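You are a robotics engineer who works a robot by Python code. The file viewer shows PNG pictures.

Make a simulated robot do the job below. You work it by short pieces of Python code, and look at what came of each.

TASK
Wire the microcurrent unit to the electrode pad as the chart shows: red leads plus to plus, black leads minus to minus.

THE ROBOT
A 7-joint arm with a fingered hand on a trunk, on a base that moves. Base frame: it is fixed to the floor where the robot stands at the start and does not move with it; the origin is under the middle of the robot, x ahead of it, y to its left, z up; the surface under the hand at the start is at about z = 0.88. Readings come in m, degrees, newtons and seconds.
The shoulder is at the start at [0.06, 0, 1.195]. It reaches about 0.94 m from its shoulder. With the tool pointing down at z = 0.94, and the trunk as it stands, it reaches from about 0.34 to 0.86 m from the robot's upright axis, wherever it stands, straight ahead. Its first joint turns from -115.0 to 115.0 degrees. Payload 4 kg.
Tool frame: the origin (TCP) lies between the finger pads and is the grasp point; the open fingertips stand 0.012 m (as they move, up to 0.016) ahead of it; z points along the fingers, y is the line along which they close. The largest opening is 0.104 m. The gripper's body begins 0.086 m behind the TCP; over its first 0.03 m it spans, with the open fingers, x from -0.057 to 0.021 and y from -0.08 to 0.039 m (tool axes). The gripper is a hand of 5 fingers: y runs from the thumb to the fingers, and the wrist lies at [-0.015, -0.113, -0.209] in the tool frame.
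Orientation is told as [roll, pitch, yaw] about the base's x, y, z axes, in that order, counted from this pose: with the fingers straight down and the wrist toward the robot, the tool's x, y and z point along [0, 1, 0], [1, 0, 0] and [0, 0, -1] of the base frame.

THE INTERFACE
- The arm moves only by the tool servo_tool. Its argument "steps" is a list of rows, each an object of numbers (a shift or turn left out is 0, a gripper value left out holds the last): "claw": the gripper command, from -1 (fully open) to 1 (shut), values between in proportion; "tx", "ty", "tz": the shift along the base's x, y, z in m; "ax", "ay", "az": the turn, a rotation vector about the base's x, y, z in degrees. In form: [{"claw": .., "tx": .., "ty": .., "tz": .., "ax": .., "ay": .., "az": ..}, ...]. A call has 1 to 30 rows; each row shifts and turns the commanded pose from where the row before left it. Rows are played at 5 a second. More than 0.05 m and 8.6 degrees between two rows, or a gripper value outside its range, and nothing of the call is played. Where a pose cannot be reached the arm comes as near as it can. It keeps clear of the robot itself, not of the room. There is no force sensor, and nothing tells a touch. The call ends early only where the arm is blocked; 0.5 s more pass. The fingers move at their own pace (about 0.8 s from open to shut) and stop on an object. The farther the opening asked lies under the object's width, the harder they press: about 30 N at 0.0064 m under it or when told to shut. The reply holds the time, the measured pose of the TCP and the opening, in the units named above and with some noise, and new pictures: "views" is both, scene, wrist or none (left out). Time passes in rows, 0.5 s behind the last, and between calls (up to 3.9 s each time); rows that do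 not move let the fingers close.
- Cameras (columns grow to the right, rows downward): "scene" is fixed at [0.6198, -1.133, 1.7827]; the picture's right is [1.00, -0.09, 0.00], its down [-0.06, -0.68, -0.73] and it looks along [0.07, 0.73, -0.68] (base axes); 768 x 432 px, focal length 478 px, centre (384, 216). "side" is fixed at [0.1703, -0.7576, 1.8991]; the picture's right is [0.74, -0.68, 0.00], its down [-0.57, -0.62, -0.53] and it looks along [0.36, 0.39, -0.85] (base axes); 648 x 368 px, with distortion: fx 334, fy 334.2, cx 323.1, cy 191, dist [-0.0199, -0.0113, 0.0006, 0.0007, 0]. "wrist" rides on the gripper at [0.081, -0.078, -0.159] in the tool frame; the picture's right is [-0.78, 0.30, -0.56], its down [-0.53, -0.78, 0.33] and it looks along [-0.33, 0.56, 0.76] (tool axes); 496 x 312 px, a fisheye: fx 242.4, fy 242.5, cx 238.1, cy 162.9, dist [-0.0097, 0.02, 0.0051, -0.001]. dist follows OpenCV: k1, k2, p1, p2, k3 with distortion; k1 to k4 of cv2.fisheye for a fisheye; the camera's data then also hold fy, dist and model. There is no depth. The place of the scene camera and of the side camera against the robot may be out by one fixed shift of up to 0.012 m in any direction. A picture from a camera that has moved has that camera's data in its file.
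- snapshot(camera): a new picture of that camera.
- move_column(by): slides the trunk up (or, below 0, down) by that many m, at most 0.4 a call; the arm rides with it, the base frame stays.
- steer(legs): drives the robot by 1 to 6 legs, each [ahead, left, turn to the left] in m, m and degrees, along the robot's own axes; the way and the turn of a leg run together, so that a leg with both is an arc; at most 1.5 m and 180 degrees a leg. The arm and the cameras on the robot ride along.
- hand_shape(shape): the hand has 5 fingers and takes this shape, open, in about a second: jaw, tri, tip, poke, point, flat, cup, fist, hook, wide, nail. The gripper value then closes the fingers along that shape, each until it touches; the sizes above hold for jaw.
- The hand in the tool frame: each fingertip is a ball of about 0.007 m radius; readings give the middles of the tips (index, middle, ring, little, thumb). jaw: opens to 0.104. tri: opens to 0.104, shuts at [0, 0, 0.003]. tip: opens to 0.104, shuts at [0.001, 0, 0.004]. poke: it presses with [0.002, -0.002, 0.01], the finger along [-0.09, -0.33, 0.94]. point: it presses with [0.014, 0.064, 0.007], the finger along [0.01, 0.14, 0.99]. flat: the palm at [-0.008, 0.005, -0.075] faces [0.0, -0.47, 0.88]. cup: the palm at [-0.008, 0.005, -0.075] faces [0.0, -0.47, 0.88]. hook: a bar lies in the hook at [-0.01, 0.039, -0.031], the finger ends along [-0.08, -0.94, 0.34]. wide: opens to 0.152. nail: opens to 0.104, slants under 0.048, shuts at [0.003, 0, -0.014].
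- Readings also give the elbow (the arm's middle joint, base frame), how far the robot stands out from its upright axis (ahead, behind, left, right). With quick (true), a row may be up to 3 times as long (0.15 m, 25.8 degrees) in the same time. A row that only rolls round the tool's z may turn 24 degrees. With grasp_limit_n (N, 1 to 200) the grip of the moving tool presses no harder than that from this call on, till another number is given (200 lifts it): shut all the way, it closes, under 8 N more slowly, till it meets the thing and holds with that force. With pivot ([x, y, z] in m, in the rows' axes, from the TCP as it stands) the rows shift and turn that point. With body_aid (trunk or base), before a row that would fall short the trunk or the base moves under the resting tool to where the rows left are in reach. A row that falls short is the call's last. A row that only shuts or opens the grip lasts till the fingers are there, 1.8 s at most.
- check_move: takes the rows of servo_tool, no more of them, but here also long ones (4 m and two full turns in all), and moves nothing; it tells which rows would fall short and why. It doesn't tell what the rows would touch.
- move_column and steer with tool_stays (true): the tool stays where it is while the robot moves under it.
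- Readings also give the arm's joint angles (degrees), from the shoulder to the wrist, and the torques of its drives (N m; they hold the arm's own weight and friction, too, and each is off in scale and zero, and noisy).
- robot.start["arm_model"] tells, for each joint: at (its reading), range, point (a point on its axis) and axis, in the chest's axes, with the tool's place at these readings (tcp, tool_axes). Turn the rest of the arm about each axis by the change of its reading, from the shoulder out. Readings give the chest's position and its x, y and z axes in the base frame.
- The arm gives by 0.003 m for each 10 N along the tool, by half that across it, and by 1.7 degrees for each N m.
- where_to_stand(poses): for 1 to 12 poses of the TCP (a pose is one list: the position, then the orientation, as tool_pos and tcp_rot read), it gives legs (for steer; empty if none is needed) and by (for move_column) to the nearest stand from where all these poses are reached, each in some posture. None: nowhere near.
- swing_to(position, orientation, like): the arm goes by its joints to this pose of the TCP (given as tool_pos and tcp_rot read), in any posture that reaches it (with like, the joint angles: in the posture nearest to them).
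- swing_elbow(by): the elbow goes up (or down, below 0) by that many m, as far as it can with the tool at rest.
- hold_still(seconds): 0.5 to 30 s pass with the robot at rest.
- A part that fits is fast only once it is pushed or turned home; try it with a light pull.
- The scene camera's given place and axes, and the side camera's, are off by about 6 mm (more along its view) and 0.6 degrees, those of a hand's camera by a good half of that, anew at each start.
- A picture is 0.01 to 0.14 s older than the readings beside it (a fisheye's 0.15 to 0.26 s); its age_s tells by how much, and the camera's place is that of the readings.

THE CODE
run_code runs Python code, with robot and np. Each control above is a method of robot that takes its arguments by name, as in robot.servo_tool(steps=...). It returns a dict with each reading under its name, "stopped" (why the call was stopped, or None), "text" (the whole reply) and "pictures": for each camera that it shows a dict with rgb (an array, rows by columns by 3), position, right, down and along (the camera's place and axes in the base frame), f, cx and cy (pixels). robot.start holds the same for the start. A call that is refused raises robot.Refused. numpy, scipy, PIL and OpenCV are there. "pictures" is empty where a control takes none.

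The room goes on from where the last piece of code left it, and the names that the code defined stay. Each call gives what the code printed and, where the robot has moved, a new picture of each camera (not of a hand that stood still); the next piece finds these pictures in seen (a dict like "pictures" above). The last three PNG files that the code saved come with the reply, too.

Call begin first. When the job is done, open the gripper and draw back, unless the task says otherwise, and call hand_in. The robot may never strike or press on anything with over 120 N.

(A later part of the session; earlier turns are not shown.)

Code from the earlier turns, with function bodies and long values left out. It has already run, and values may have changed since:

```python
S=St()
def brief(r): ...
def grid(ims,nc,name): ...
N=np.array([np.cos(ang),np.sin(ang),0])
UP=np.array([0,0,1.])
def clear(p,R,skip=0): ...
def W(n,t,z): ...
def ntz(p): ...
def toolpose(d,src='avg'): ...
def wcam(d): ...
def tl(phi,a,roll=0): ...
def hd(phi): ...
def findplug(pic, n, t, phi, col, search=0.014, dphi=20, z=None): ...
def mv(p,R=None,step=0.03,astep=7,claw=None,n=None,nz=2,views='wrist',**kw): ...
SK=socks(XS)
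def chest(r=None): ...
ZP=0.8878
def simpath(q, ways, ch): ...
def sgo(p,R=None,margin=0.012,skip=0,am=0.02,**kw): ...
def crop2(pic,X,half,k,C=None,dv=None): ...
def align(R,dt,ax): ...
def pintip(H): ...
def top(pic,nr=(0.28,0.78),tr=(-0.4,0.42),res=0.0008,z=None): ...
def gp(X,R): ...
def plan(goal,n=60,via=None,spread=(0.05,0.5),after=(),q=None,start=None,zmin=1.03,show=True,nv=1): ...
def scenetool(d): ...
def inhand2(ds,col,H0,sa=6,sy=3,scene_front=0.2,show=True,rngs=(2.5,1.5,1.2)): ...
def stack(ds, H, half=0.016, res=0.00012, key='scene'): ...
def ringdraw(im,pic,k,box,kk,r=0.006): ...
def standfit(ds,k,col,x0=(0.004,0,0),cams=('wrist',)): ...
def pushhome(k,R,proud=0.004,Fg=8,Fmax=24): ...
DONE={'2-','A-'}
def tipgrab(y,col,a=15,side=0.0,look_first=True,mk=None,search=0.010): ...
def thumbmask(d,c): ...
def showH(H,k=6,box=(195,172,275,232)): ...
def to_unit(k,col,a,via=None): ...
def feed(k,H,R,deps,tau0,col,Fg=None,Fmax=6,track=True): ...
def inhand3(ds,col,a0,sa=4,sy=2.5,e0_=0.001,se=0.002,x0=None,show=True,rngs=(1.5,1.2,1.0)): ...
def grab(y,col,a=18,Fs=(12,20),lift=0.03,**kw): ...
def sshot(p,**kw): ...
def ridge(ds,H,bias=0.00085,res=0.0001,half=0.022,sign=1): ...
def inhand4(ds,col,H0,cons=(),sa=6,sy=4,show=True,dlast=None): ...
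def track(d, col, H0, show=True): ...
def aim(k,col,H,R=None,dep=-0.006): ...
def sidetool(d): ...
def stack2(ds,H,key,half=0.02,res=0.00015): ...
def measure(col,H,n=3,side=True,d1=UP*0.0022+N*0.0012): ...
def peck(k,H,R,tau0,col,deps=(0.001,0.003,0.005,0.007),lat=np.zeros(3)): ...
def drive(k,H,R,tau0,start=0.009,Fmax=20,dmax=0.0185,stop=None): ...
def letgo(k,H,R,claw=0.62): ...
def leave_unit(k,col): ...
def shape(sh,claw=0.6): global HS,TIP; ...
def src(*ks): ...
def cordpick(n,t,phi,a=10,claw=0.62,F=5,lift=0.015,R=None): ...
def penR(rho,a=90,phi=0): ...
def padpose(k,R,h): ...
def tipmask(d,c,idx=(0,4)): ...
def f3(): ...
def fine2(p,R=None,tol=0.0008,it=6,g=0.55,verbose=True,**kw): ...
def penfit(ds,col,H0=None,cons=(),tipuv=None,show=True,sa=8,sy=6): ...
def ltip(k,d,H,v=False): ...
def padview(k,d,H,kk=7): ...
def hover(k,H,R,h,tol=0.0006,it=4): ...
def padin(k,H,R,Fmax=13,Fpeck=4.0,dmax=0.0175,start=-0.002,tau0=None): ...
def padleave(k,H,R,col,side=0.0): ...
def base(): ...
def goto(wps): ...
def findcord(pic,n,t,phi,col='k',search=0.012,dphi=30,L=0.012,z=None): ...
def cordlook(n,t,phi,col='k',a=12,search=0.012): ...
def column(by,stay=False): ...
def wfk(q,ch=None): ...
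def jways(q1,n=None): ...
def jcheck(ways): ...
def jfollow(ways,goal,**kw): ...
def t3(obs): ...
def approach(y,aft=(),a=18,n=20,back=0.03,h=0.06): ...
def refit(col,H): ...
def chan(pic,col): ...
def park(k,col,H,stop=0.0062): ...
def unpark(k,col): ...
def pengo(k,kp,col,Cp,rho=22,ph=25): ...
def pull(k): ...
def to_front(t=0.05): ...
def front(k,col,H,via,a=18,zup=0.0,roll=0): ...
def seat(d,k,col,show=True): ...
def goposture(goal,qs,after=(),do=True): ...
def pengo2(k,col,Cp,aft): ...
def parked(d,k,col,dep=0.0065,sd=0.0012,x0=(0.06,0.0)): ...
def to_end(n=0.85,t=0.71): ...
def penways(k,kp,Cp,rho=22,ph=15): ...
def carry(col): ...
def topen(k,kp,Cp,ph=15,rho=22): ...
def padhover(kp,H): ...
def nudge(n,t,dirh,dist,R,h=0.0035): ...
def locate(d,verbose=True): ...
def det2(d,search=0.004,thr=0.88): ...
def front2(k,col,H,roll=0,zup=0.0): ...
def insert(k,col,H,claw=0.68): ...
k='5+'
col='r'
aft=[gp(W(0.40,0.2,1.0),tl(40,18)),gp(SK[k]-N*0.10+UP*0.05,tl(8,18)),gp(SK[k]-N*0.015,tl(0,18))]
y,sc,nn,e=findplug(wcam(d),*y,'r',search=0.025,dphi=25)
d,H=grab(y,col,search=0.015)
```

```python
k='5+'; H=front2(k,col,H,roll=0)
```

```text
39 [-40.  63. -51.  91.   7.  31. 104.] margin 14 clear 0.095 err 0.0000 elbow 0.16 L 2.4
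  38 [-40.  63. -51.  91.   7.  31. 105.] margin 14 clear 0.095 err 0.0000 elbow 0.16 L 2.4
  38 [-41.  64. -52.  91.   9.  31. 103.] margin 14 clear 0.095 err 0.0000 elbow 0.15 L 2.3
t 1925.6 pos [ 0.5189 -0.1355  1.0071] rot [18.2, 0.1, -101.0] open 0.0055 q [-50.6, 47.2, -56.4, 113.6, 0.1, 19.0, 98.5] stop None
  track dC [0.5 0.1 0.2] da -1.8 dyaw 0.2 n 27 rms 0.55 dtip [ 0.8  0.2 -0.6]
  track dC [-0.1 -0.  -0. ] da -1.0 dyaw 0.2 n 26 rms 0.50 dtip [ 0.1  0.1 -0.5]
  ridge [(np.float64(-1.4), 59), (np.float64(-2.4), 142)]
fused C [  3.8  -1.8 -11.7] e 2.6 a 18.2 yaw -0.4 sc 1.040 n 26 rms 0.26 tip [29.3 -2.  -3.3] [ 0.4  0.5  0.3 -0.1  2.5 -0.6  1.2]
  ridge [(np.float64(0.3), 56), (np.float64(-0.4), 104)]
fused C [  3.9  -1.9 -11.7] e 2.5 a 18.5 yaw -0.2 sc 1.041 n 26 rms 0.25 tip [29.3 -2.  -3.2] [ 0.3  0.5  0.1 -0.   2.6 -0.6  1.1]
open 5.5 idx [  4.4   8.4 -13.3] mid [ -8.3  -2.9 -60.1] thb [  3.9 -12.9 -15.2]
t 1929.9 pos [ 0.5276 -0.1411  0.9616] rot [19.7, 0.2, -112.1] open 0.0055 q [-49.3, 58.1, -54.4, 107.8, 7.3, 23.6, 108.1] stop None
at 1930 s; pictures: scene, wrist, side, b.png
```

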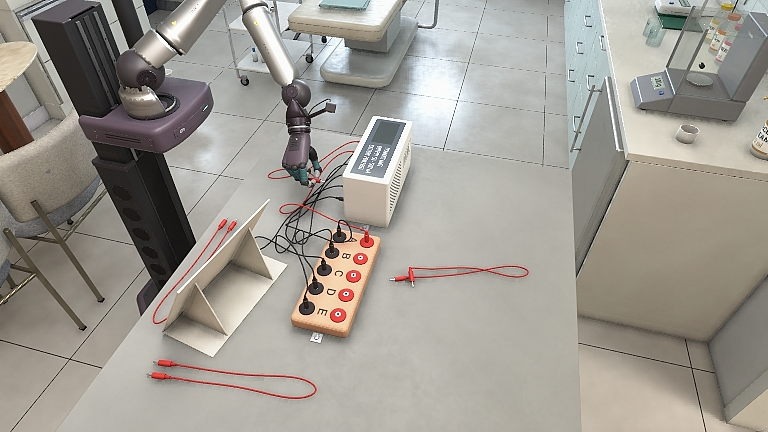

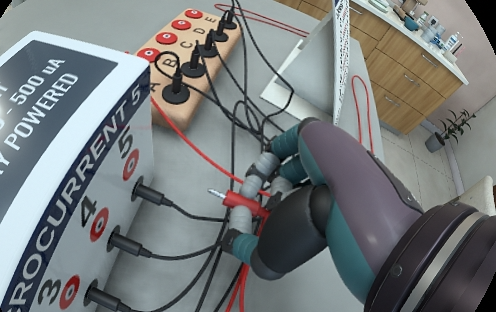

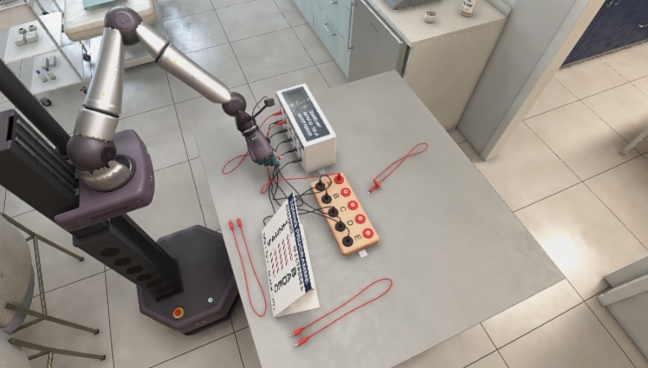

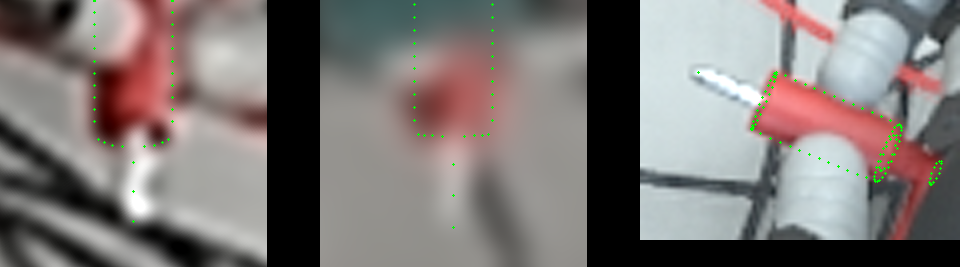

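```python
if park(k,col,H): Cp,dp=unpark(k,col); print(ntz(Cp),dp)
```

```text
clear {'table': 0.086, 'unit': 0.008, 'pad': 0.078, 'chart': 0.189, 'chartback': 0.221}
  track dC [ 0.2 -0.   0.1] da 0.6 dyaw 0.0 n 27 rms 0.45 dtip [ 0.1 -0.   0.4]
aim [-2.8  0.7  0.5]
[1.5 0.  0.2]/-0.1 [3.  0.4 0.2]/1.1 [5.1 0.8 0.9]/2.9 [6.2 0.8 0.1]/2.4 open 4.6 idx [  4.2   9.4 -13.1] mid [ -8.3  -2.9 -60.1] thb [  3.3 -11.9 -15.1]
seat 5+ [-8.2 -0.3  0.3] 35 0.22
depth 5.4 lean -0.3 -2.7 deg [ 0.1 -0.2] 35 0.18
[0.6124 0.0449 0.9672] [ 0.9437 -0.3275  0.0471]
at 1942 s; pictures: scene, wrist, side, b.png, a.png
```

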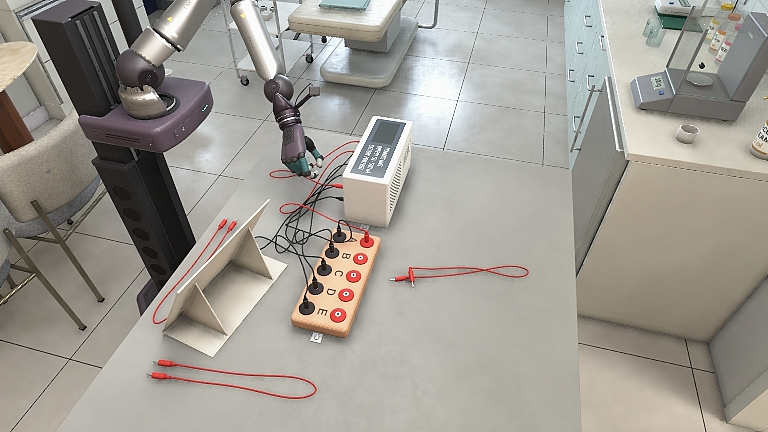

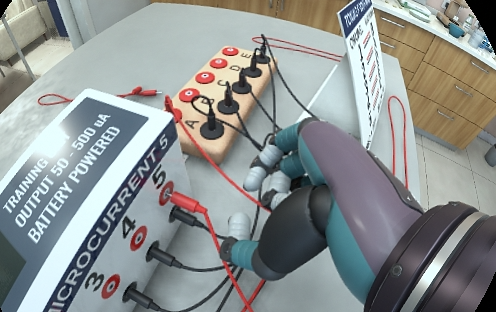

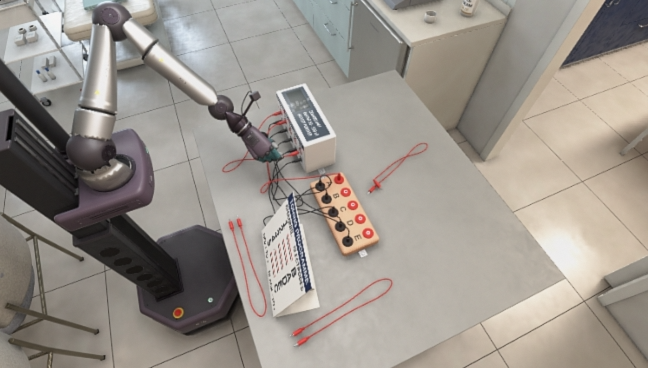

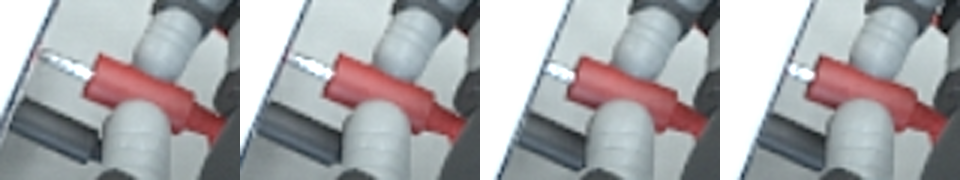

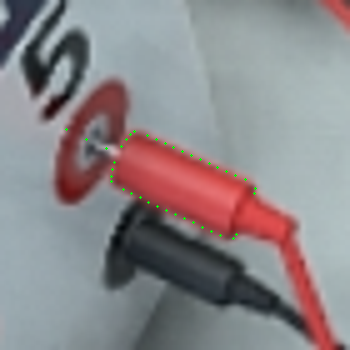

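```python
kp='B+'; aft=topen(k,kp,Cp,ph=40); print(pengo2(k,col,Cp,aft), S.Ct, S.fit)
```

```text
47 [-39.  64. -36. 118.  49. -49. 127.] margin 25 clear 0.120 err 0.0000 elbow 0.15 L 1.4
  46 [-41.  65. -38. 118.  49. -48. 128.] margin 26 clear 0.120 err 0.0000 elbow 0.15 L 1.6
  46 [-46.  69. -43. 118.  48. -44. 134.] margin 29 clear 0.120 err 0.0000 elbow 0.13 L 1.4
t 1945.9 pos [ 0.5691 -0.176   1.0221] rot [90.1, 21.8, -109.2] open 0.0233 q [-40.0, 64.2, -37.2, 118.6, 47.9, -49.2, 128.0] stop None
elbow [0.3755, 0.0869, 1.3892] [-21.6, 55.6, -17.2, 118.6, 45.7, -62.2, 112.9] None
sim [ 10.  66. -13.  60. -23.  26.  56.] mg 29 cl 0.065 err 0.0000 hand 0.023
  err [ 2.4  1.5 -3.8] [ 0.6  1.8 -0.6]
  err [-1.2  0.6 -1.1] [-0.5  0.4 -0.4]
parked depth 4.9 lean 2.7 1.2 [ 1.9 -1.4] 25 0.27 tool C [  2.2  -5.1 -14.6] d [-0.     0.055  0.998]
True [ 0.0022 -0.0051 -0.0146] (25, 0.2738299565626905)
at 1952 s; pictures: scene, wrist, side, a.png
```

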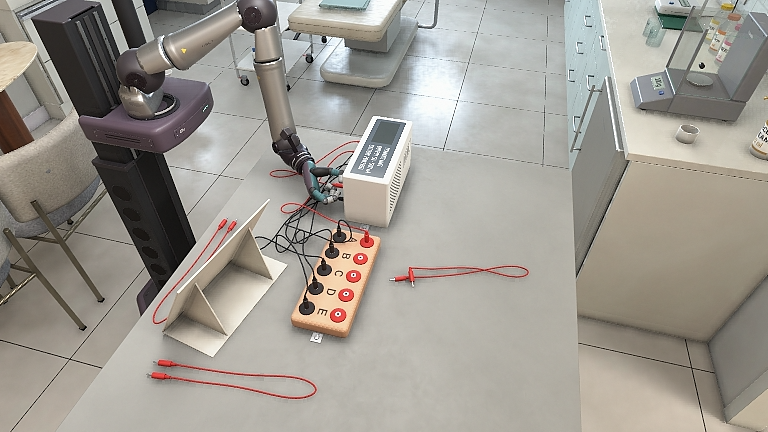

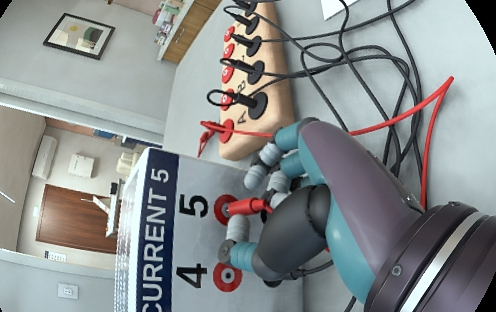

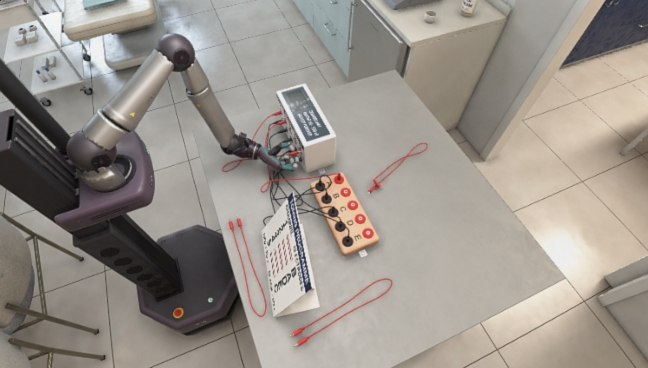

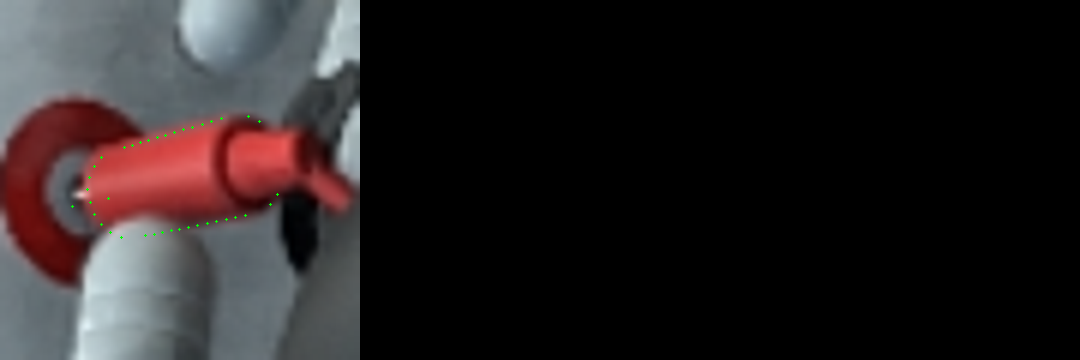

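```python
R=aft[0][1]; G=toolpose(S.d)[0]+R@np.array([-0.0006,-0.0015,0]); d=fine2(G,R,it=3,step=0.004); Ct,dt=parked(d,k,col,S.dep0); grid(S.ims,1,'b.png'); print(Ct,S.fit)
if 0.0018<Ct[0]<0.0038 and S.fit[1]<0.55: pull(k)
```

```text
err [-0.1  1.4 -0.4] [-0.2 -0.  -0.3]
parked depth 7.6 lean 2.7 -3.1 [ 1.6 -0.2] 27 0.58 tool C [  2.5  -3.1 -12. ] d [0.069 0.028 0.997]
[ 0.0025 -0.0031 -0.012 ] (27, 0.5805057611772482)
at 1954 s; pictures: scene, wrist, side, b.png
```

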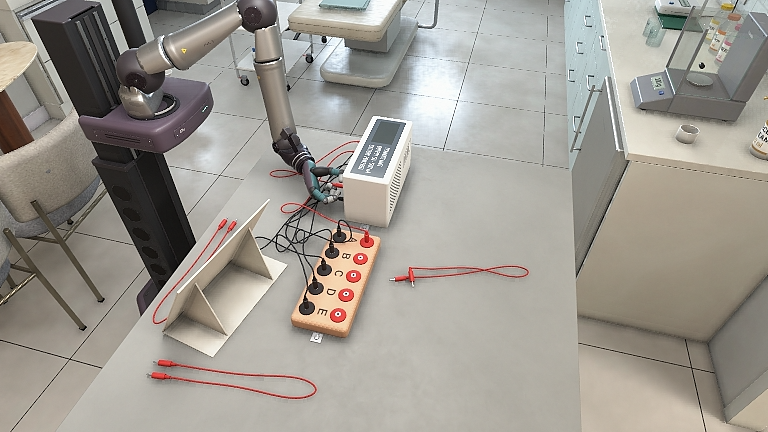

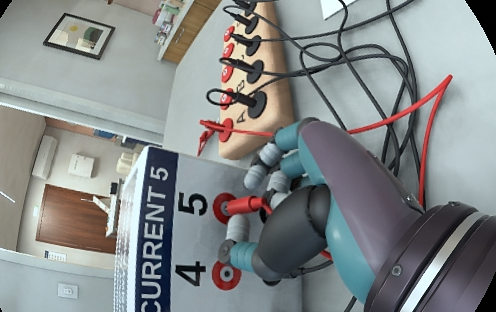

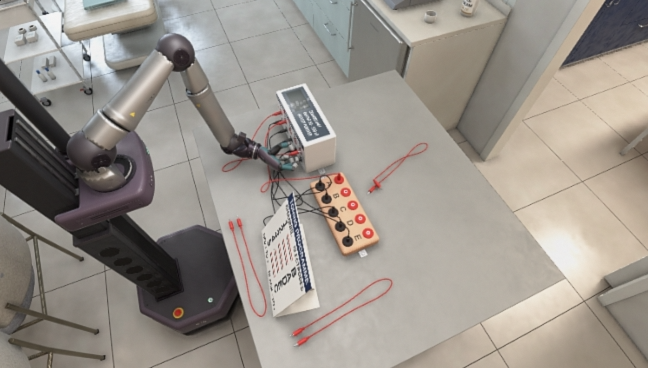

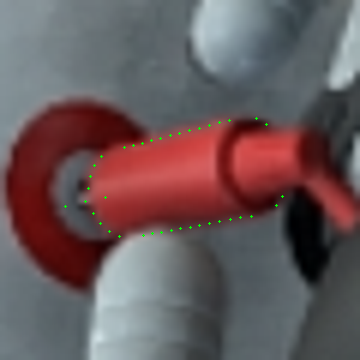

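```python
pull(k)
```

```text
open 4.5 idx [  3.8   8.8 -11.5] mid [ -8.7  -3.9 -56.9] thb [  3.1 -12.7 -14.8]
open 2.9 idx [  3.1   7.6 -12. ] mid [ -8.9  -2.3 -58.2] thb [  3.1 -12.7 -14.8] [-2.9 -1.5 -0.9]
open 2.7 idx [  3.1   7.6 -12. ] mid [ -8.9  -2.3 -58.2] thb [  3.1 -12.7 -14.8] [-0.1  1.1 -1. ] [-15.8   0.3   0.4]
at 1959 s; pictures: scene, wrist, side, a.png
```

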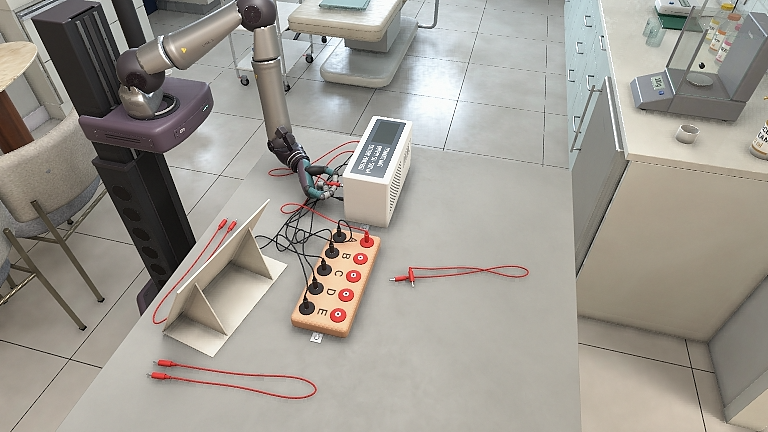

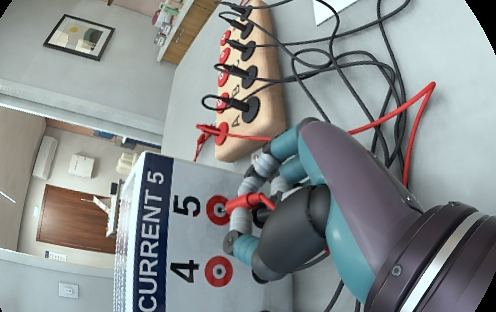

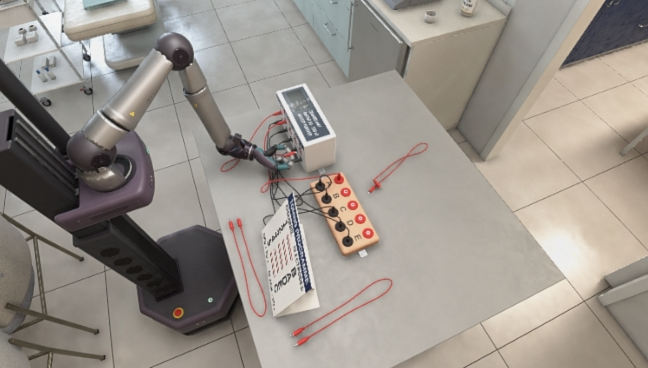

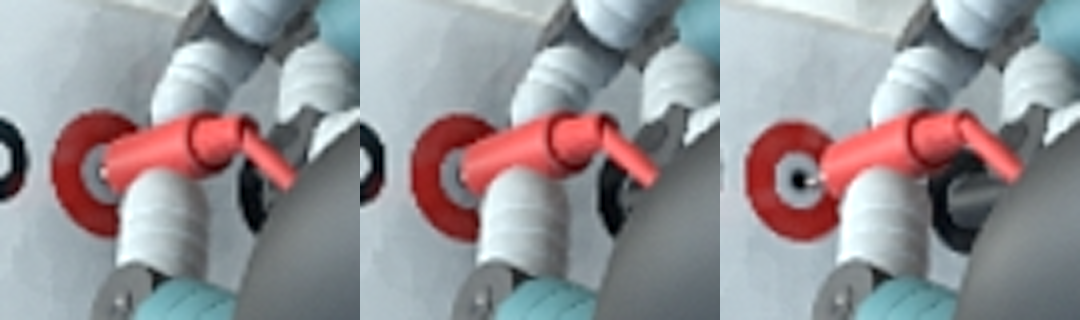

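```python
H=carry(col); k=kp; R=padhover(k,H); print(S.bias)
```

```text
open 2.7 idx [  3.7   7.5 -11.5] mid [ -8.9  -2.3 -58.2] thb [  3.1 -12.7 -14.8]
pen C [  4.3  -2.4 -11.9] a 88.6 yaw -3.6 sc 1.002 n 17 rms 0.21 tip [ 5.  -4.1 14.8] [-0.8 -0.3 -0.2 -0.6  0.1  0.2]
t 1966.8 pos [ 0.6247 -0.3756  1.008 ] rot [-0.1, 0.1, -69.0] open 0.0027 q [11.3, 56.1, -10.4, 63.6, -22.4, 31.6, 51.1] stop None
{'table': 0.047, 'unit': 0.027, 'pad': 0.007, 'chart': 0.106, 'chartback': 0.152} (array([  6.1445,  67.3541, -18.4401,  61.6681, -25.1609,  22.6916,  61.6741]), 59.66807547083919, 0.054, np.float64(8.491134084061893e-06))
hover err [ 0.7  3.1 -3.3] [-0.1  1.2 -1.8]
{'table': 0.227, 'unit': 0.084, 'pad': 0.186, 'chart': 0.117, 'chartback': 0.196}
open 2.7 idx [  3.7   7.5 -11.5] mid [ -8.9  -2.3 -58.2] thb [  3.1 -12.7 -14.8]
[ 0.0001 -0.0002  0.0001]
at 1970 s; pictures: scene, wrist, side, a.png, b.png
```

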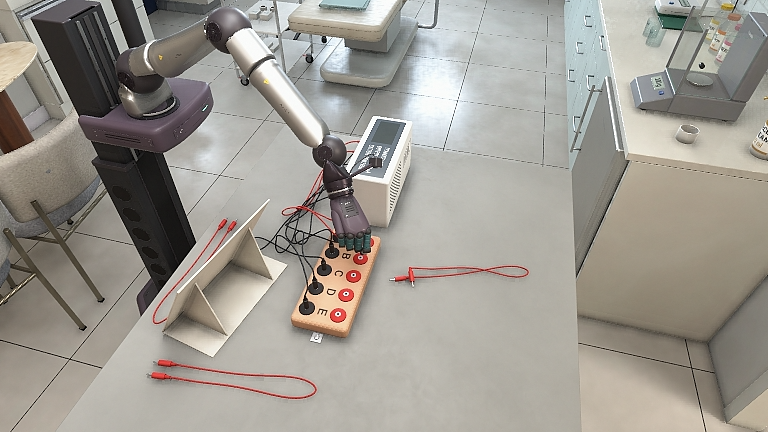

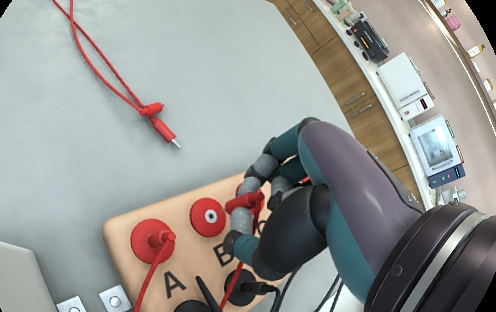

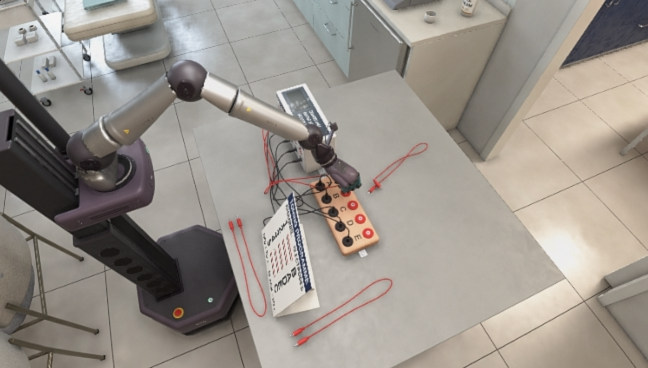

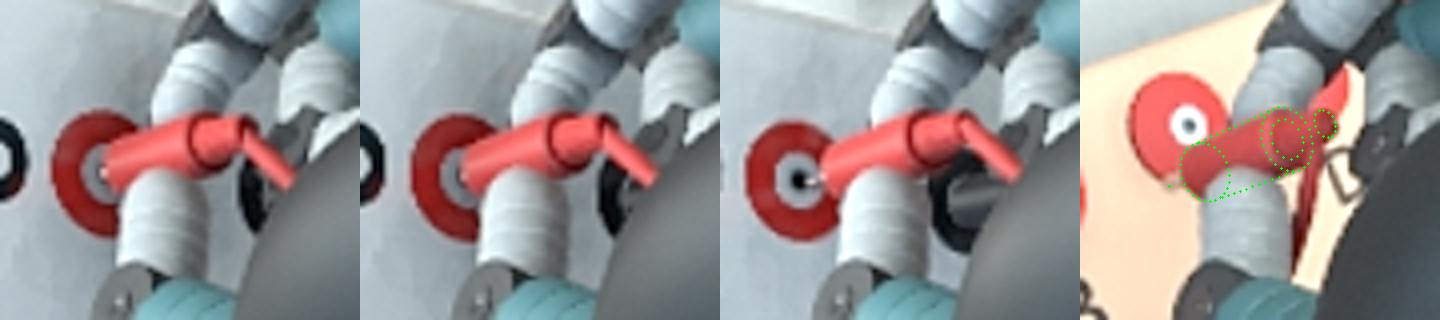

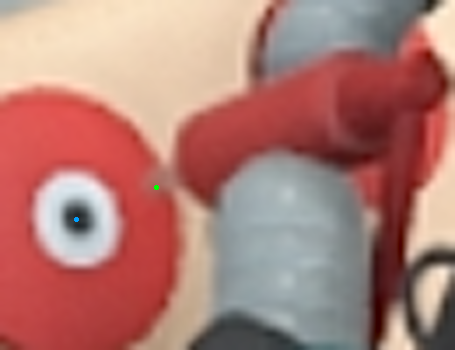

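```python
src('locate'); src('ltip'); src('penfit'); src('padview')
S.tgt=k
ds=[]
for i in range(3): d=mv(S.p,nz=0); locate(d); ds.append(d)
S.tgt=None; print(S.bias)
H2=penfit(ds,col,H0=H); print(pintip(H)*1e3,pintip(H2)*1e3)
grid([padview(k,d,H,7),padview(k,d,H2,7)],2,'a.png')
```

```text
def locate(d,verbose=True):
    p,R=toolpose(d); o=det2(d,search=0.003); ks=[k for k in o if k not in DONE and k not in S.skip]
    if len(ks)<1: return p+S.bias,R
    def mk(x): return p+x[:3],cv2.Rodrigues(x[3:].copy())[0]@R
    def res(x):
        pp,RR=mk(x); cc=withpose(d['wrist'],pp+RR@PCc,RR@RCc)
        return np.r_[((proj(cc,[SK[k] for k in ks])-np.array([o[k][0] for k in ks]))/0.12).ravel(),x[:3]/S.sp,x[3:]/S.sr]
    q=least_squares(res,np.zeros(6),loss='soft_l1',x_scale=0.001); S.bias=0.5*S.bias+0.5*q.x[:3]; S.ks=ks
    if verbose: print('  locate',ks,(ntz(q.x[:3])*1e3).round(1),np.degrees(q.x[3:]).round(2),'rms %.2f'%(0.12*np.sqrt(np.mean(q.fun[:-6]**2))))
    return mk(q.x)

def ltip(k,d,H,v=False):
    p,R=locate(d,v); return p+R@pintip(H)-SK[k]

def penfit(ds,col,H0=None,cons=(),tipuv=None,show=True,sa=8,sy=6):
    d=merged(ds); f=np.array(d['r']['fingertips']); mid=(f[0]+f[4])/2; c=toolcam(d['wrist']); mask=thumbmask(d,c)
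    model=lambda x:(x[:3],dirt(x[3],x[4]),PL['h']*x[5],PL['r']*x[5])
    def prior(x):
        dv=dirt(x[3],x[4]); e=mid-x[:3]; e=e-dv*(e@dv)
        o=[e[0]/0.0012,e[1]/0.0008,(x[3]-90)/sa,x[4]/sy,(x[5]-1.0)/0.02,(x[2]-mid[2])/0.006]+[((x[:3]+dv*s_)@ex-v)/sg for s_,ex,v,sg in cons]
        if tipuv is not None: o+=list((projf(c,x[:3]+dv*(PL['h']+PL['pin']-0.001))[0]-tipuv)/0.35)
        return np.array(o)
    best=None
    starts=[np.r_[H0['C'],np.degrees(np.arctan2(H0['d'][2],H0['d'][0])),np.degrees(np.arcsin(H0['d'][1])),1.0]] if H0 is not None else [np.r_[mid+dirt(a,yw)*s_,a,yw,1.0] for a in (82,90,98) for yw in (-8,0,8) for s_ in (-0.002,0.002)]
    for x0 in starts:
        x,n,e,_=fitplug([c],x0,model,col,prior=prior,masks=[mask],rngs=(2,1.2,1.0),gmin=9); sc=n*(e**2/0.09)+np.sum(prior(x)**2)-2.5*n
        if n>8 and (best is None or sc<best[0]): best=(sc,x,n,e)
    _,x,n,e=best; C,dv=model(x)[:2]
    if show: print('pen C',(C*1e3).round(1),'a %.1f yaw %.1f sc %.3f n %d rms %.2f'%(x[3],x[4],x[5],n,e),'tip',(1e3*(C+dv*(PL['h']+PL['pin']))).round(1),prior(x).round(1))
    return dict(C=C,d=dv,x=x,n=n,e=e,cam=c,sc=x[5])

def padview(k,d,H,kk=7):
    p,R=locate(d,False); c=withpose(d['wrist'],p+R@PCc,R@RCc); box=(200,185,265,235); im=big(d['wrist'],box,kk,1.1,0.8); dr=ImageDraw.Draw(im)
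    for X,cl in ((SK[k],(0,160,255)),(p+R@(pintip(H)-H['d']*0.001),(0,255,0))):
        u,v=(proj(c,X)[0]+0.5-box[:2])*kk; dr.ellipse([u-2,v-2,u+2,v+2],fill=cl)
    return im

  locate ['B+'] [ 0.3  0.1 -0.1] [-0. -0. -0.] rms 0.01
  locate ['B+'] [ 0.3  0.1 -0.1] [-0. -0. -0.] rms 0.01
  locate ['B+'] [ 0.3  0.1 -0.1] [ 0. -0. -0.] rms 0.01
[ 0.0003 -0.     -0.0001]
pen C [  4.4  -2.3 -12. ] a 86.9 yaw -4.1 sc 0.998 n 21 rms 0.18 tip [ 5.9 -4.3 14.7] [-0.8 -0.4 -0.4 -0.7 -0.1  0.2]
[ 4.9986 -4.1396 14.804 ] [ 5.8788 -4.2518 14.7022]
at 1971 s; pictures: scene, wrist, side, a.png
```

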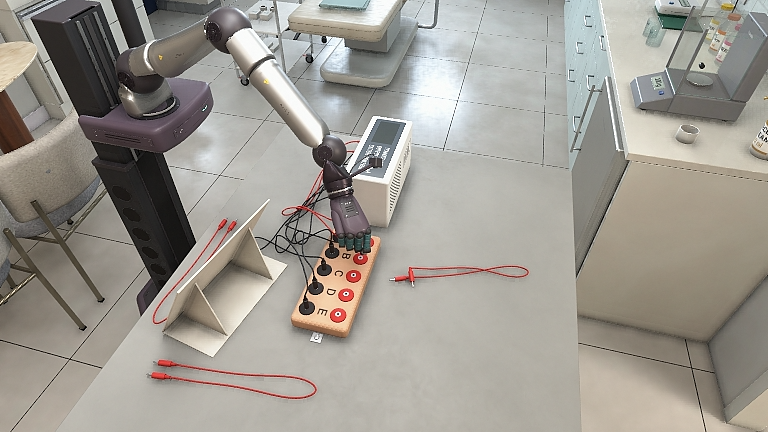

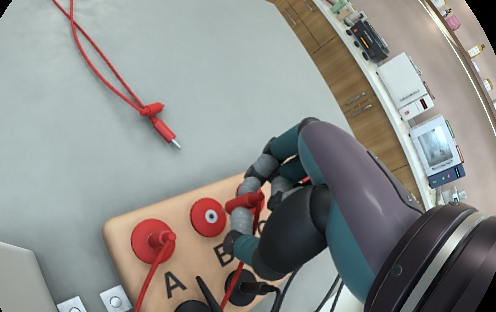

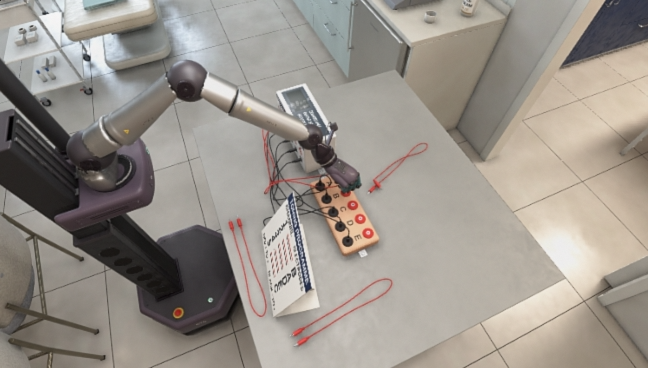

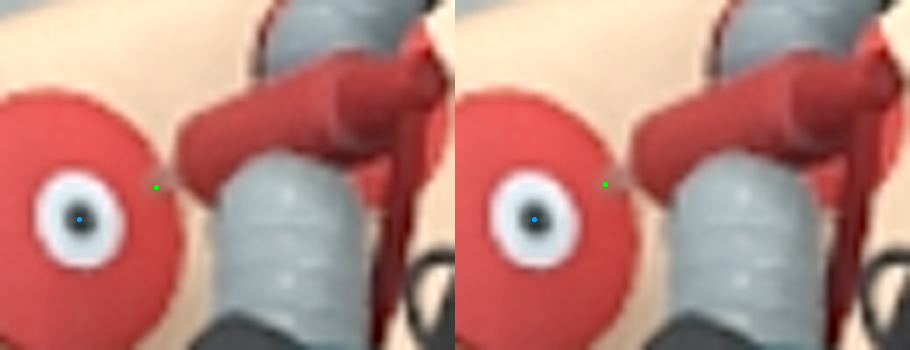

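```python
H=dict(H2); H['C']=(H['C']+H2['C'])/2
R=align(S.R,H['d'],-UP); d=hover(k,H,R,0.005,it=5); padview(k,d,H,7).save('b.png'); d=padin(k,H,R,Fmax=12.5)
```

```text
hover err [-1.3  1.  -2.1] [ 0.6 -0.6  0.7] [ 0.5 -0.6  0.6] [-1.1 -0.3 -0.2] [-0.6  1.2 -0.7]
dep -2 z -2.6 lat [ 0.4 -1.4] F [-0.8  0.3  0.7] open 0.0027
dep 0 z -1.3 lat [1.  0.1] F [-0.5 -0.1  0.4] open 0.0027
dep 2 z 0.7 lat [-0.1 -0.5] F [-0.7  0.2  1.3] open 0.0027
dep 4 z 2.7 lat [-0.3  0.3] F [-0.5  0.5  1.5] open 0.0027
dep 6 z 4.0 lat [0.6 0.3] F [-0.6  0.8  3.2] open 0.0027
dep 8 z 6.5 lat [0.1 0.2] F [-1.1  0.7  3.3] open 0.0026
dep 10 z 7.6 lat [-0.   0.5] F [-1.1  0.8  3.5] open 0.0026
dep 12 z 8.4 lat [-0.3 -0.1] F [-1.2  2.1  5.3] open 0.0026
dep 14 z 8.9 lat [-0.9 -0.2] F [-1.3  1.2  6.5] open 0.0027
dep 16 z 10.2 lat [0.1 0.4] F [-1.6  1.   9.5] open 0.003
dep 18 z 12.9 lat [ 0.2 -0.4] F [-1.1  0.8  8.4] open 0.003
dep 20 z 15.0 lat [0.1 0.2] F [-0.2 -0.8  8.8] open 0.003
dep 22 z 15.1 lat [-0.1 -0.1] F [-1.7  0.7 11.9] open 0.0034
dep 24 z 15.7 lat [-0.4  0.4] F [-4.6  1.8 16.3] open 0.0035
at 1982 s; pictures: scene, wrist, side, b.png, a.png
```

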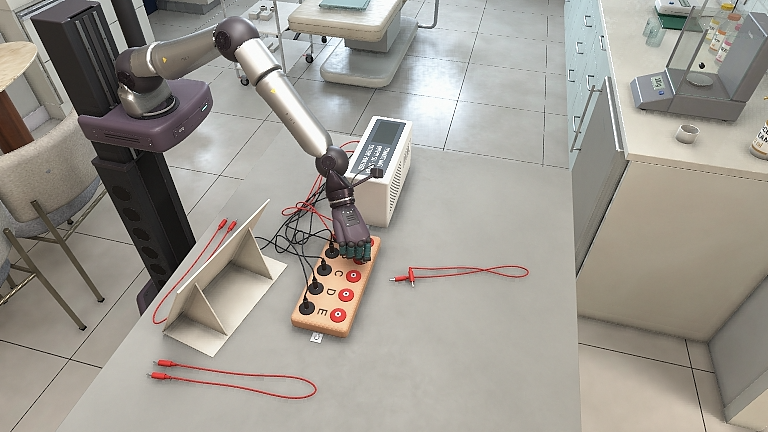

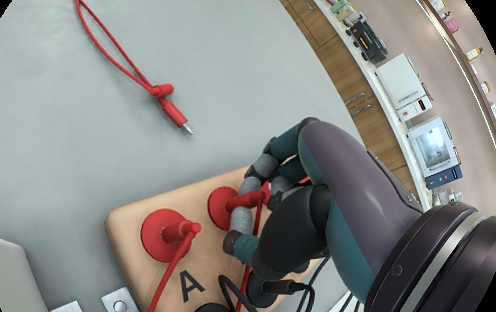

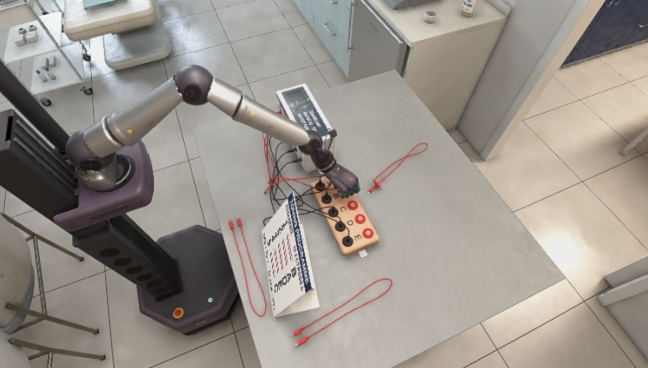

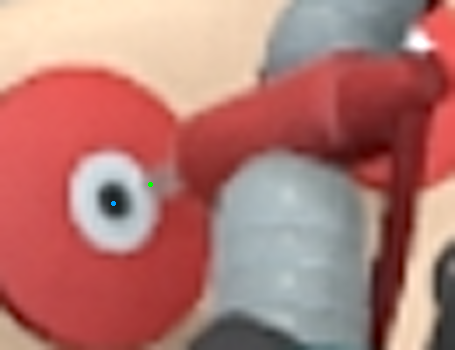

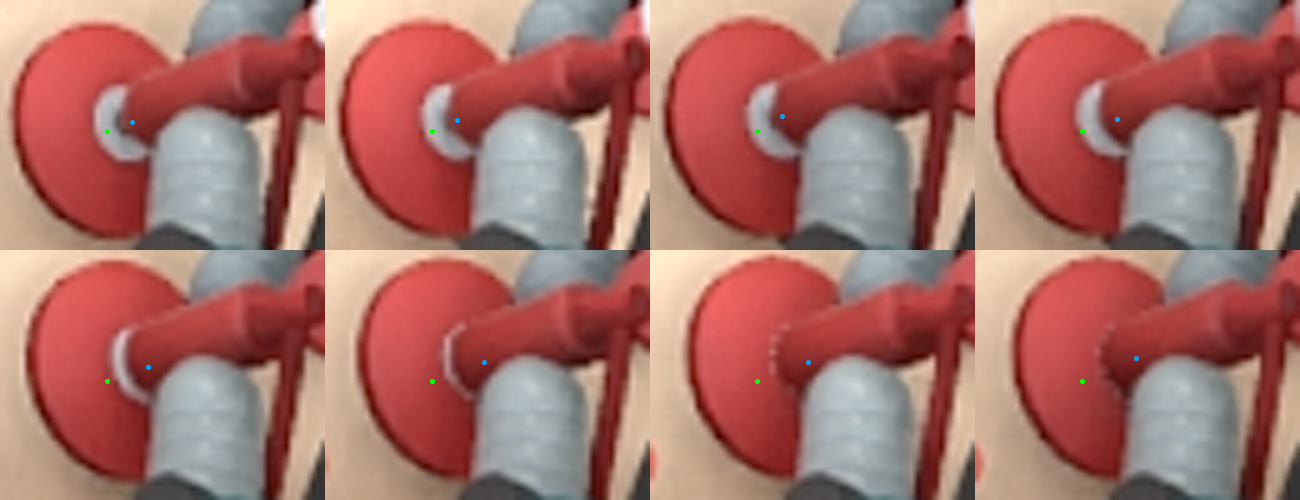

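```python
d=padleave(k,H,R,col); S.bias=np.zeros(3); brief(S.last); print(DONE)
crop2(wcam(d),SK['B+'],60,6).save('a.png')
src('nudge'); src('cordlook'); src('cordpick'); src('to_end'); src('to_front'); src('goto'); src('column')
```

```text
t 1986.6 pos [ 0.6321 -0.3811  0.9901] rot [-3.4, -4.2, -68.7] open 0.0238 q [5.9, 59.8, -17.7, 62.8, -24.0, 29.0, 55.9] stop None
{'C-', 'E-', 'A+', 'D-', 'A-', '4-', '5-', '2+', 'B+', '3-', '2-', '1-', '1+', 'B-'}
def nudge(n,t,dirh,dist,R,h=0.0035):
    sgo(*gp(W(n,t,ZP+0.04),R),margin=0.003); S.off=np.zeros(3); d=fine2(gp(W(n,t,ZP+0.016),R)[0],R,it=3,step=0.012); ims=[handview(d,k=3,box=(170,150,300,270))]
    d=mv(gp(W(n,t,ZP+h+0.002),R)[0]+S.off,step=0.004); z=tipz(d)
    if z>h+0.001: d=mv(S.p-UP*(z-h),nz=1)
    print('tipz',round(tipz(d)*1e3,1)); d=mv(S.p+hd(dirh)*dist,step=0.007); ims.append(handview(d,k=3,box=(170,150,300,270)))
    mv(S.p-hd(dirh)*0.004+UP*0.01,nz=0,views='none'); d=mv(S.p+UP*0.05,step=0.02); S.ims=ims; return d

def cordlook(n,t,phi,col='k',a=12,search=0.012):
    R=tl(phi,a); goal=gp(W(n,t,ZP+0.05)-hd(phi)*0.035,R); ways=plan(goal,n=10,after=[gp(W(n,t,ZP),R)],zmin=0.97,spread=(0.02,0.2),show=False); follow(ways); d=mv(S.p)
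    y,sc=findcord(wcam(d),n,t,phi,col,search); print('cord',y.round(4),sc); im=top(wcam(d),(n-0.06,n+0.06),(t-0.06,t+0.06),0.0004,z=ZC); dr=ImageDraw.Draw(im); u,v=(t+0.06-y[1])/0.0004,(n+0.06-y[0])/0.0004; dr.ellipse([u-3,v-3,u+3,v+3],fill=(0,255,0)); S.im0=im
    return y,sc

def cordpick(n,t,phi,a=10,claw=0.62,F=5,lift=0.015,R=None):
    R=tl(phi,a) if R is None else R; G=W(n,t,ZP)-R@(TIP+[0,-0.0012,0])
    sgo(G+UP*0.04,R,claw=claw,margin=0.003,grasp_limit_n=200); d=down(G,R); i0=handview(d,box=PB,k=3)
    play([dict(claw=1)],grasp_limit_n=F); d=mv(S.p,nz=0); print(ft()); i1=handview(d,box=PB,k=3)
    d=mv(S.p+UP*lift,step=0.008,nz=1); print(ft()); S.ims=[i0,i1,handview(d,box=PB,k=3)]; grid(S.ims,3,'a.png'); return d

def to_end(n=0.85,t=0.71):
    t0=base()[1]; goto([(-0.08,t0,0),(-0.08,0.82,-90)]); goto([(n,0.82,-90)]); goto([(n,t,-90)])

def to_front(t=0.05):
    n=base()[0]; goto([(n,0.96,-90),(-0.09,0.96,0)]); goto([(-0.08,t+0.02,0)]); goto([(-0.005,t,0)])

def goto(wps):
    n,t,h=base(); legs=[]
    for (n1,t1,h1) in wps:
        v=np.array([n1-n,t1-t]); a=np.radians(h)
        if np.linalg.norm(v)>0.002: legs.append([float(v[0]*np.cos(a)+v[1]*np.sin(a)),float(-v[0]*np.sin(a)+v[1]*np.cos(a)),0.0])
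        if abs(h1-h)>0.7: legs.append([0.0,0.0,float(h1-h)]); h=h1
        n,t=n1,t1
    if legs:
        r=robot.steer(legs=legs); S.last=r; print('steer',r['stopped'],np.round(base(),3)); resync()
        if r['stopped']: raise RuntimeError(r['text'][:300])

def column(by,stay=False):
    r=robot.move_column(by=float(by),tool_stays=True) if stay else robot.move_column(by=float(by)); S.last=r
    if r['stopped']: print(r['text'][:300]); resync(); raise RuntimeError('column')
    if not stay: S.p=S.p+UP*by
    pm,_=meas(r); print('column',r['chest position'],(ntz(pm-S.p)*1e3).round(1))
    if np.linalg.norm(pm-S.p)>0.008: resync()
at 1987 s; pictures: scene, wrist, side, a.png
```

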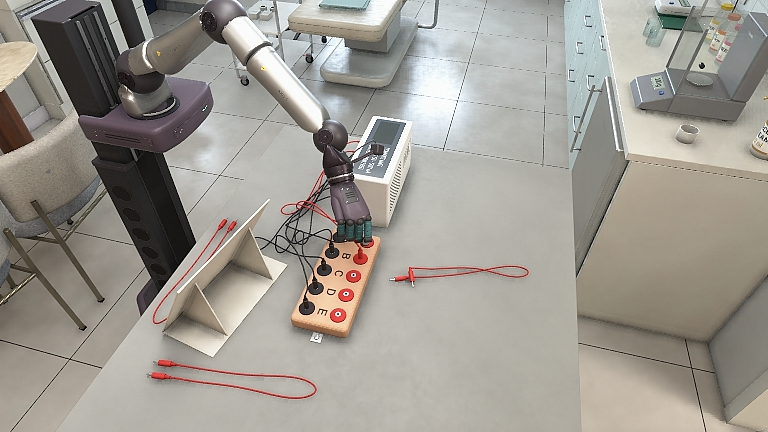

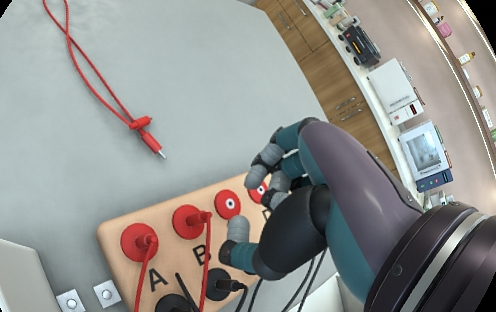

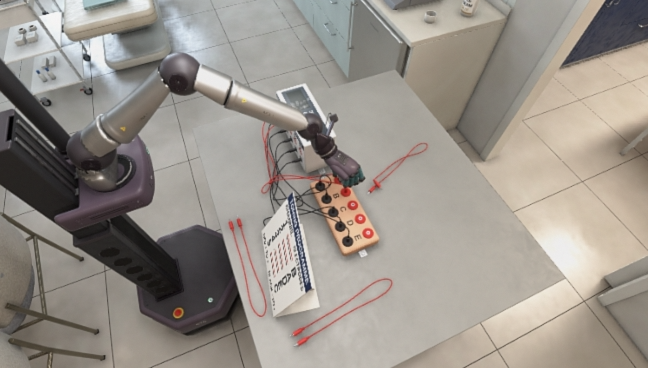

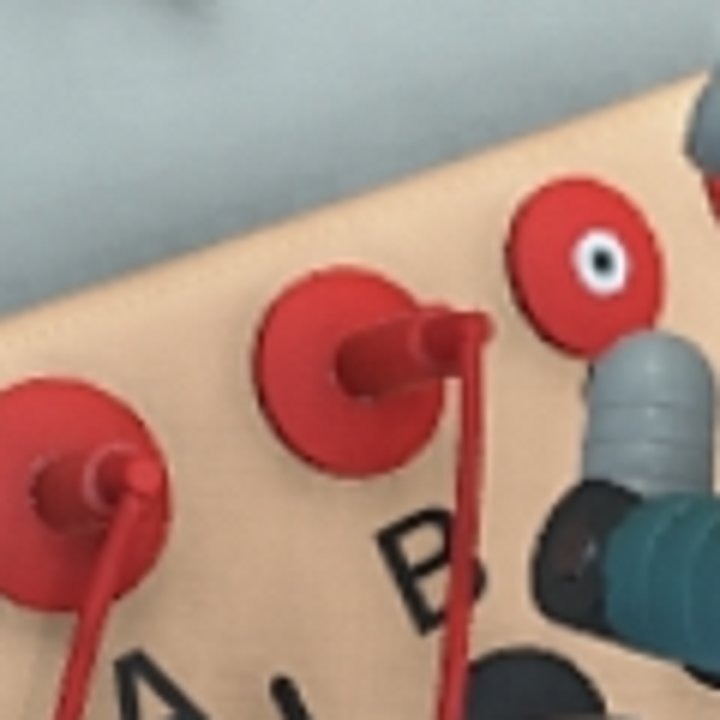

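```python
mv(S.p+UP*0.06,step=0.02,nz=0,views='none')
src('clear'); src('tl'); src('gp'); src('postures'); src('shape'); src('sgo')
for n,t,phi,a in [(0.353,-0.135,90,18),(0.353,-0.135,90,8),(0.325,-0.135,90,18),(0.353,-0.097,90,18),(0.388,-0.085,75,18),(0.388,-0.085,90,18)]:
    print(n,t,phi,a,clear(*gp(W(n,t,ZP),tl(phi,a)),skip=2))
```

```text
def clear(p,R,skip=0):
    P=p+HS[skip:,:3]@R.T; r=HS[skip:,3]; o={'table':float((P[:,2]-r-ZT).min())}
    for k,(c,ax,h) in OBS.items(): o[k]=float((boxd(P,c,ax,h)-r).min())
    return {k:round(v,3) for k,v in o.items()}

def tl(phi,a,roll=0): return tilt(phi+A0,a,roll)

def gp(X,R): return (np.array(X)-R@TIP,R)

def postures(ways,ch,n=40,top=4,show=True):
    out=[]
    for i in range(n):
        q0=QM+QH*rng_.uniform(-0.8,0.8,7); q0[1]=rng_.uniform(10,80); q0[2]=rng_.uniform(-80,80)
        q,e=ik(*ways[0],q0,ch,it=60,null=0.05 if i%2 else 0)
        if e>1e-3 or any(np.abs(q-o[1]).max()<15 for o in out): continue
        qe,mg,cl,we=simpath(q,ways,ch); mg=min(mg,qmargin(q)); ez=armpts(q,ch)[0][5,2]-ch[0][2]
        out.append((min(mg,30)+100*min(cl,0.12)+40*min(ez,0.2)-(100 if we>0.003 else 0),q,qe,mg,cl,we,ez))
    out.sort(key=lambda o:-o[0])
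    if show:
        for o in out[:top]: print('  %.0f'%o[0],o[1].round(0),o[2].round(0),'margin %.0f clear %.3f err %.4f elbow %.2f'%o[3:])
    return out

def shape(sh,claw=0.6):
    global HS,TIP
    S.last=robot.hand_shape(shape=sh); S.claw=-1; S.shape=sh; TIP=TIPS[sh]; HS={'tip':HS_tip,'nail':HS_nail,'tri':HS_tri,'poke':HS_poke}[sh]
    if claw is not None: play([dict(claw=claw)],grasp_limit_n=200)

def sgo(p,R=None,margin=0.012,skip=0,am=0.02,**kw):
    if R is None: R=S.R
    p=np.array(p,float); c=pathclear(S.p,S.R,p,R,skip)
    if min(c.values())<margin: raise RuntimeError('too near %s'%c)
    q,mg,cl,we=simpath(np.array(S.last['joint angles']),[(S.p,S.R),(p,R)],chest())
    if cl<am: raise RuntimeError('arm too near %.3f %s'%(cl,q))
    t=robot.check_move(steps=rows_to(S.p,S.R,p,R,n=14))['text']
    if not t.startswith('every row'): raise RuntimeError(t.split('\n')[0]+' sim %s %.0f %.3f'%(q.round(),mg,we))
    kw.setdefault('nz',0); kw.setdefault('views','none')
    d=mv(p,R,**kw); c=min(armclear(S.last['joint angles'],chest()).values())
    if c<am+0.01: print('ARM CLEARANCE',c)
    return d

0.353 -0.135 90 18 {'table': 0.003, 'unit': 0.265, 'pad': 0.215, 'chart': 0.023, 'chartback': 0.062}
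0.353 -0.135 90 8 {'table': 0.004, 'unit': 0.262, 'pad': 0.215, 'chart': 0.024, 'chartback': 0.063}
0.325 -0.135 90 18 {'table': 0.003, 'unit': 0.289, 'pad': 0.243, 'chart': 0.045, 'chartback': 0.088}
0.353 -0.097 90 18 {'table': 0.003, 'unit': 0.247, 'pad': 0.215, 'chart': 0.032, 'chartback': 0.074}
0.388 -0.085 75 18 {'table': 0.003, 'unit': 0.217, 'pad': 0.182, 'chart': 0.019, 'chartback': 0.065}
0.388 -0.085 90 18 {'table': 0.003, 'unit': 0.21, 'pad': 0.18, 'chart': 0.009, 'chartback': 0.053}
at 1988 s; pictures: scene, wrist, side
```

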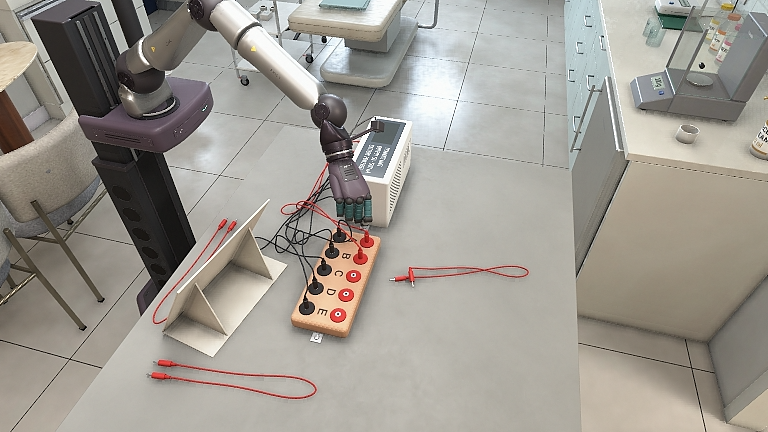

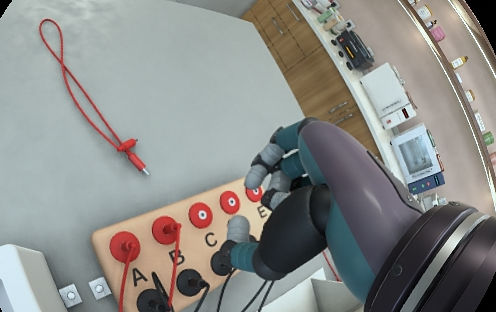

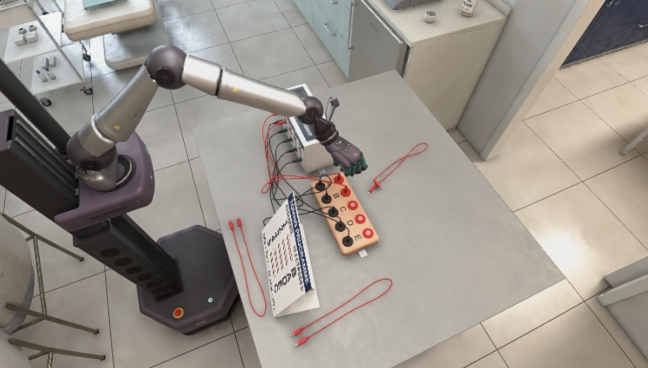

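```python
sgo(W(0.66,-0.09,1.12),tl(45,8)); sgo(W(0.50,0.03,1.12),tl(55,15)); brief(S.last)
R=tl(90,18); goal=gp(W(0.353,-0.14,ZP+0.05)-hd(90)*0.02,R)
ways=plan(goal,n=24,via=[gp(W(0.38,0.0,1.02),tl(80,18))],after=[gp(W(0.353,-0.14,ZP),R),gp(W(0.41,0.1,ZP+0.015),tl(75,18))],zmin=0.97,spread=(0.02,0.2))
for w in ways: print(ntz(w[0]))
print(simpath(np.array(S.last['joint angles']),ways+[gp(W(0.353,-0.14,ZP),R)],chest()))
```

```text
t 1991.3 pos [ 0.4811 -0.1364  1.1238] rot [14.7, 0.0, -54.2] open 0.0238 q [9.5, 6.5, -1.8, 121.8, -13.3, 12.6, 40.4] stop None
  26 [ 51.  58.  38. 138.   6. -42. -23.] margin 5 clear 0.139 err 0.0002 elbow 0.18 L 2.0
  26 [ 60.  65.  46. 138.  14. -44. -38.] margin 8 clear 0.139 err 0.0002 elbow 0.15 L 2.0
  26 [ 58.  63.  44. 138.  12. -43. -34.] margin 7 clear 0.139 err 0.0001 elbow 0.16 L 2.1
[0.5  0.03 1.12]
[ 0.3808 -0.0079  1.0014]
[ 0.353  -0.1581  0.9236]
(array([103.8256,  71.9065,  51.5301, 113.1483, -30.7848,  16.4408, -41.8086]), 4.764919345072215, 0.139, np.float64(0.00018418084864519146))
at 1991 s; pictures: scene, wrist, side
```

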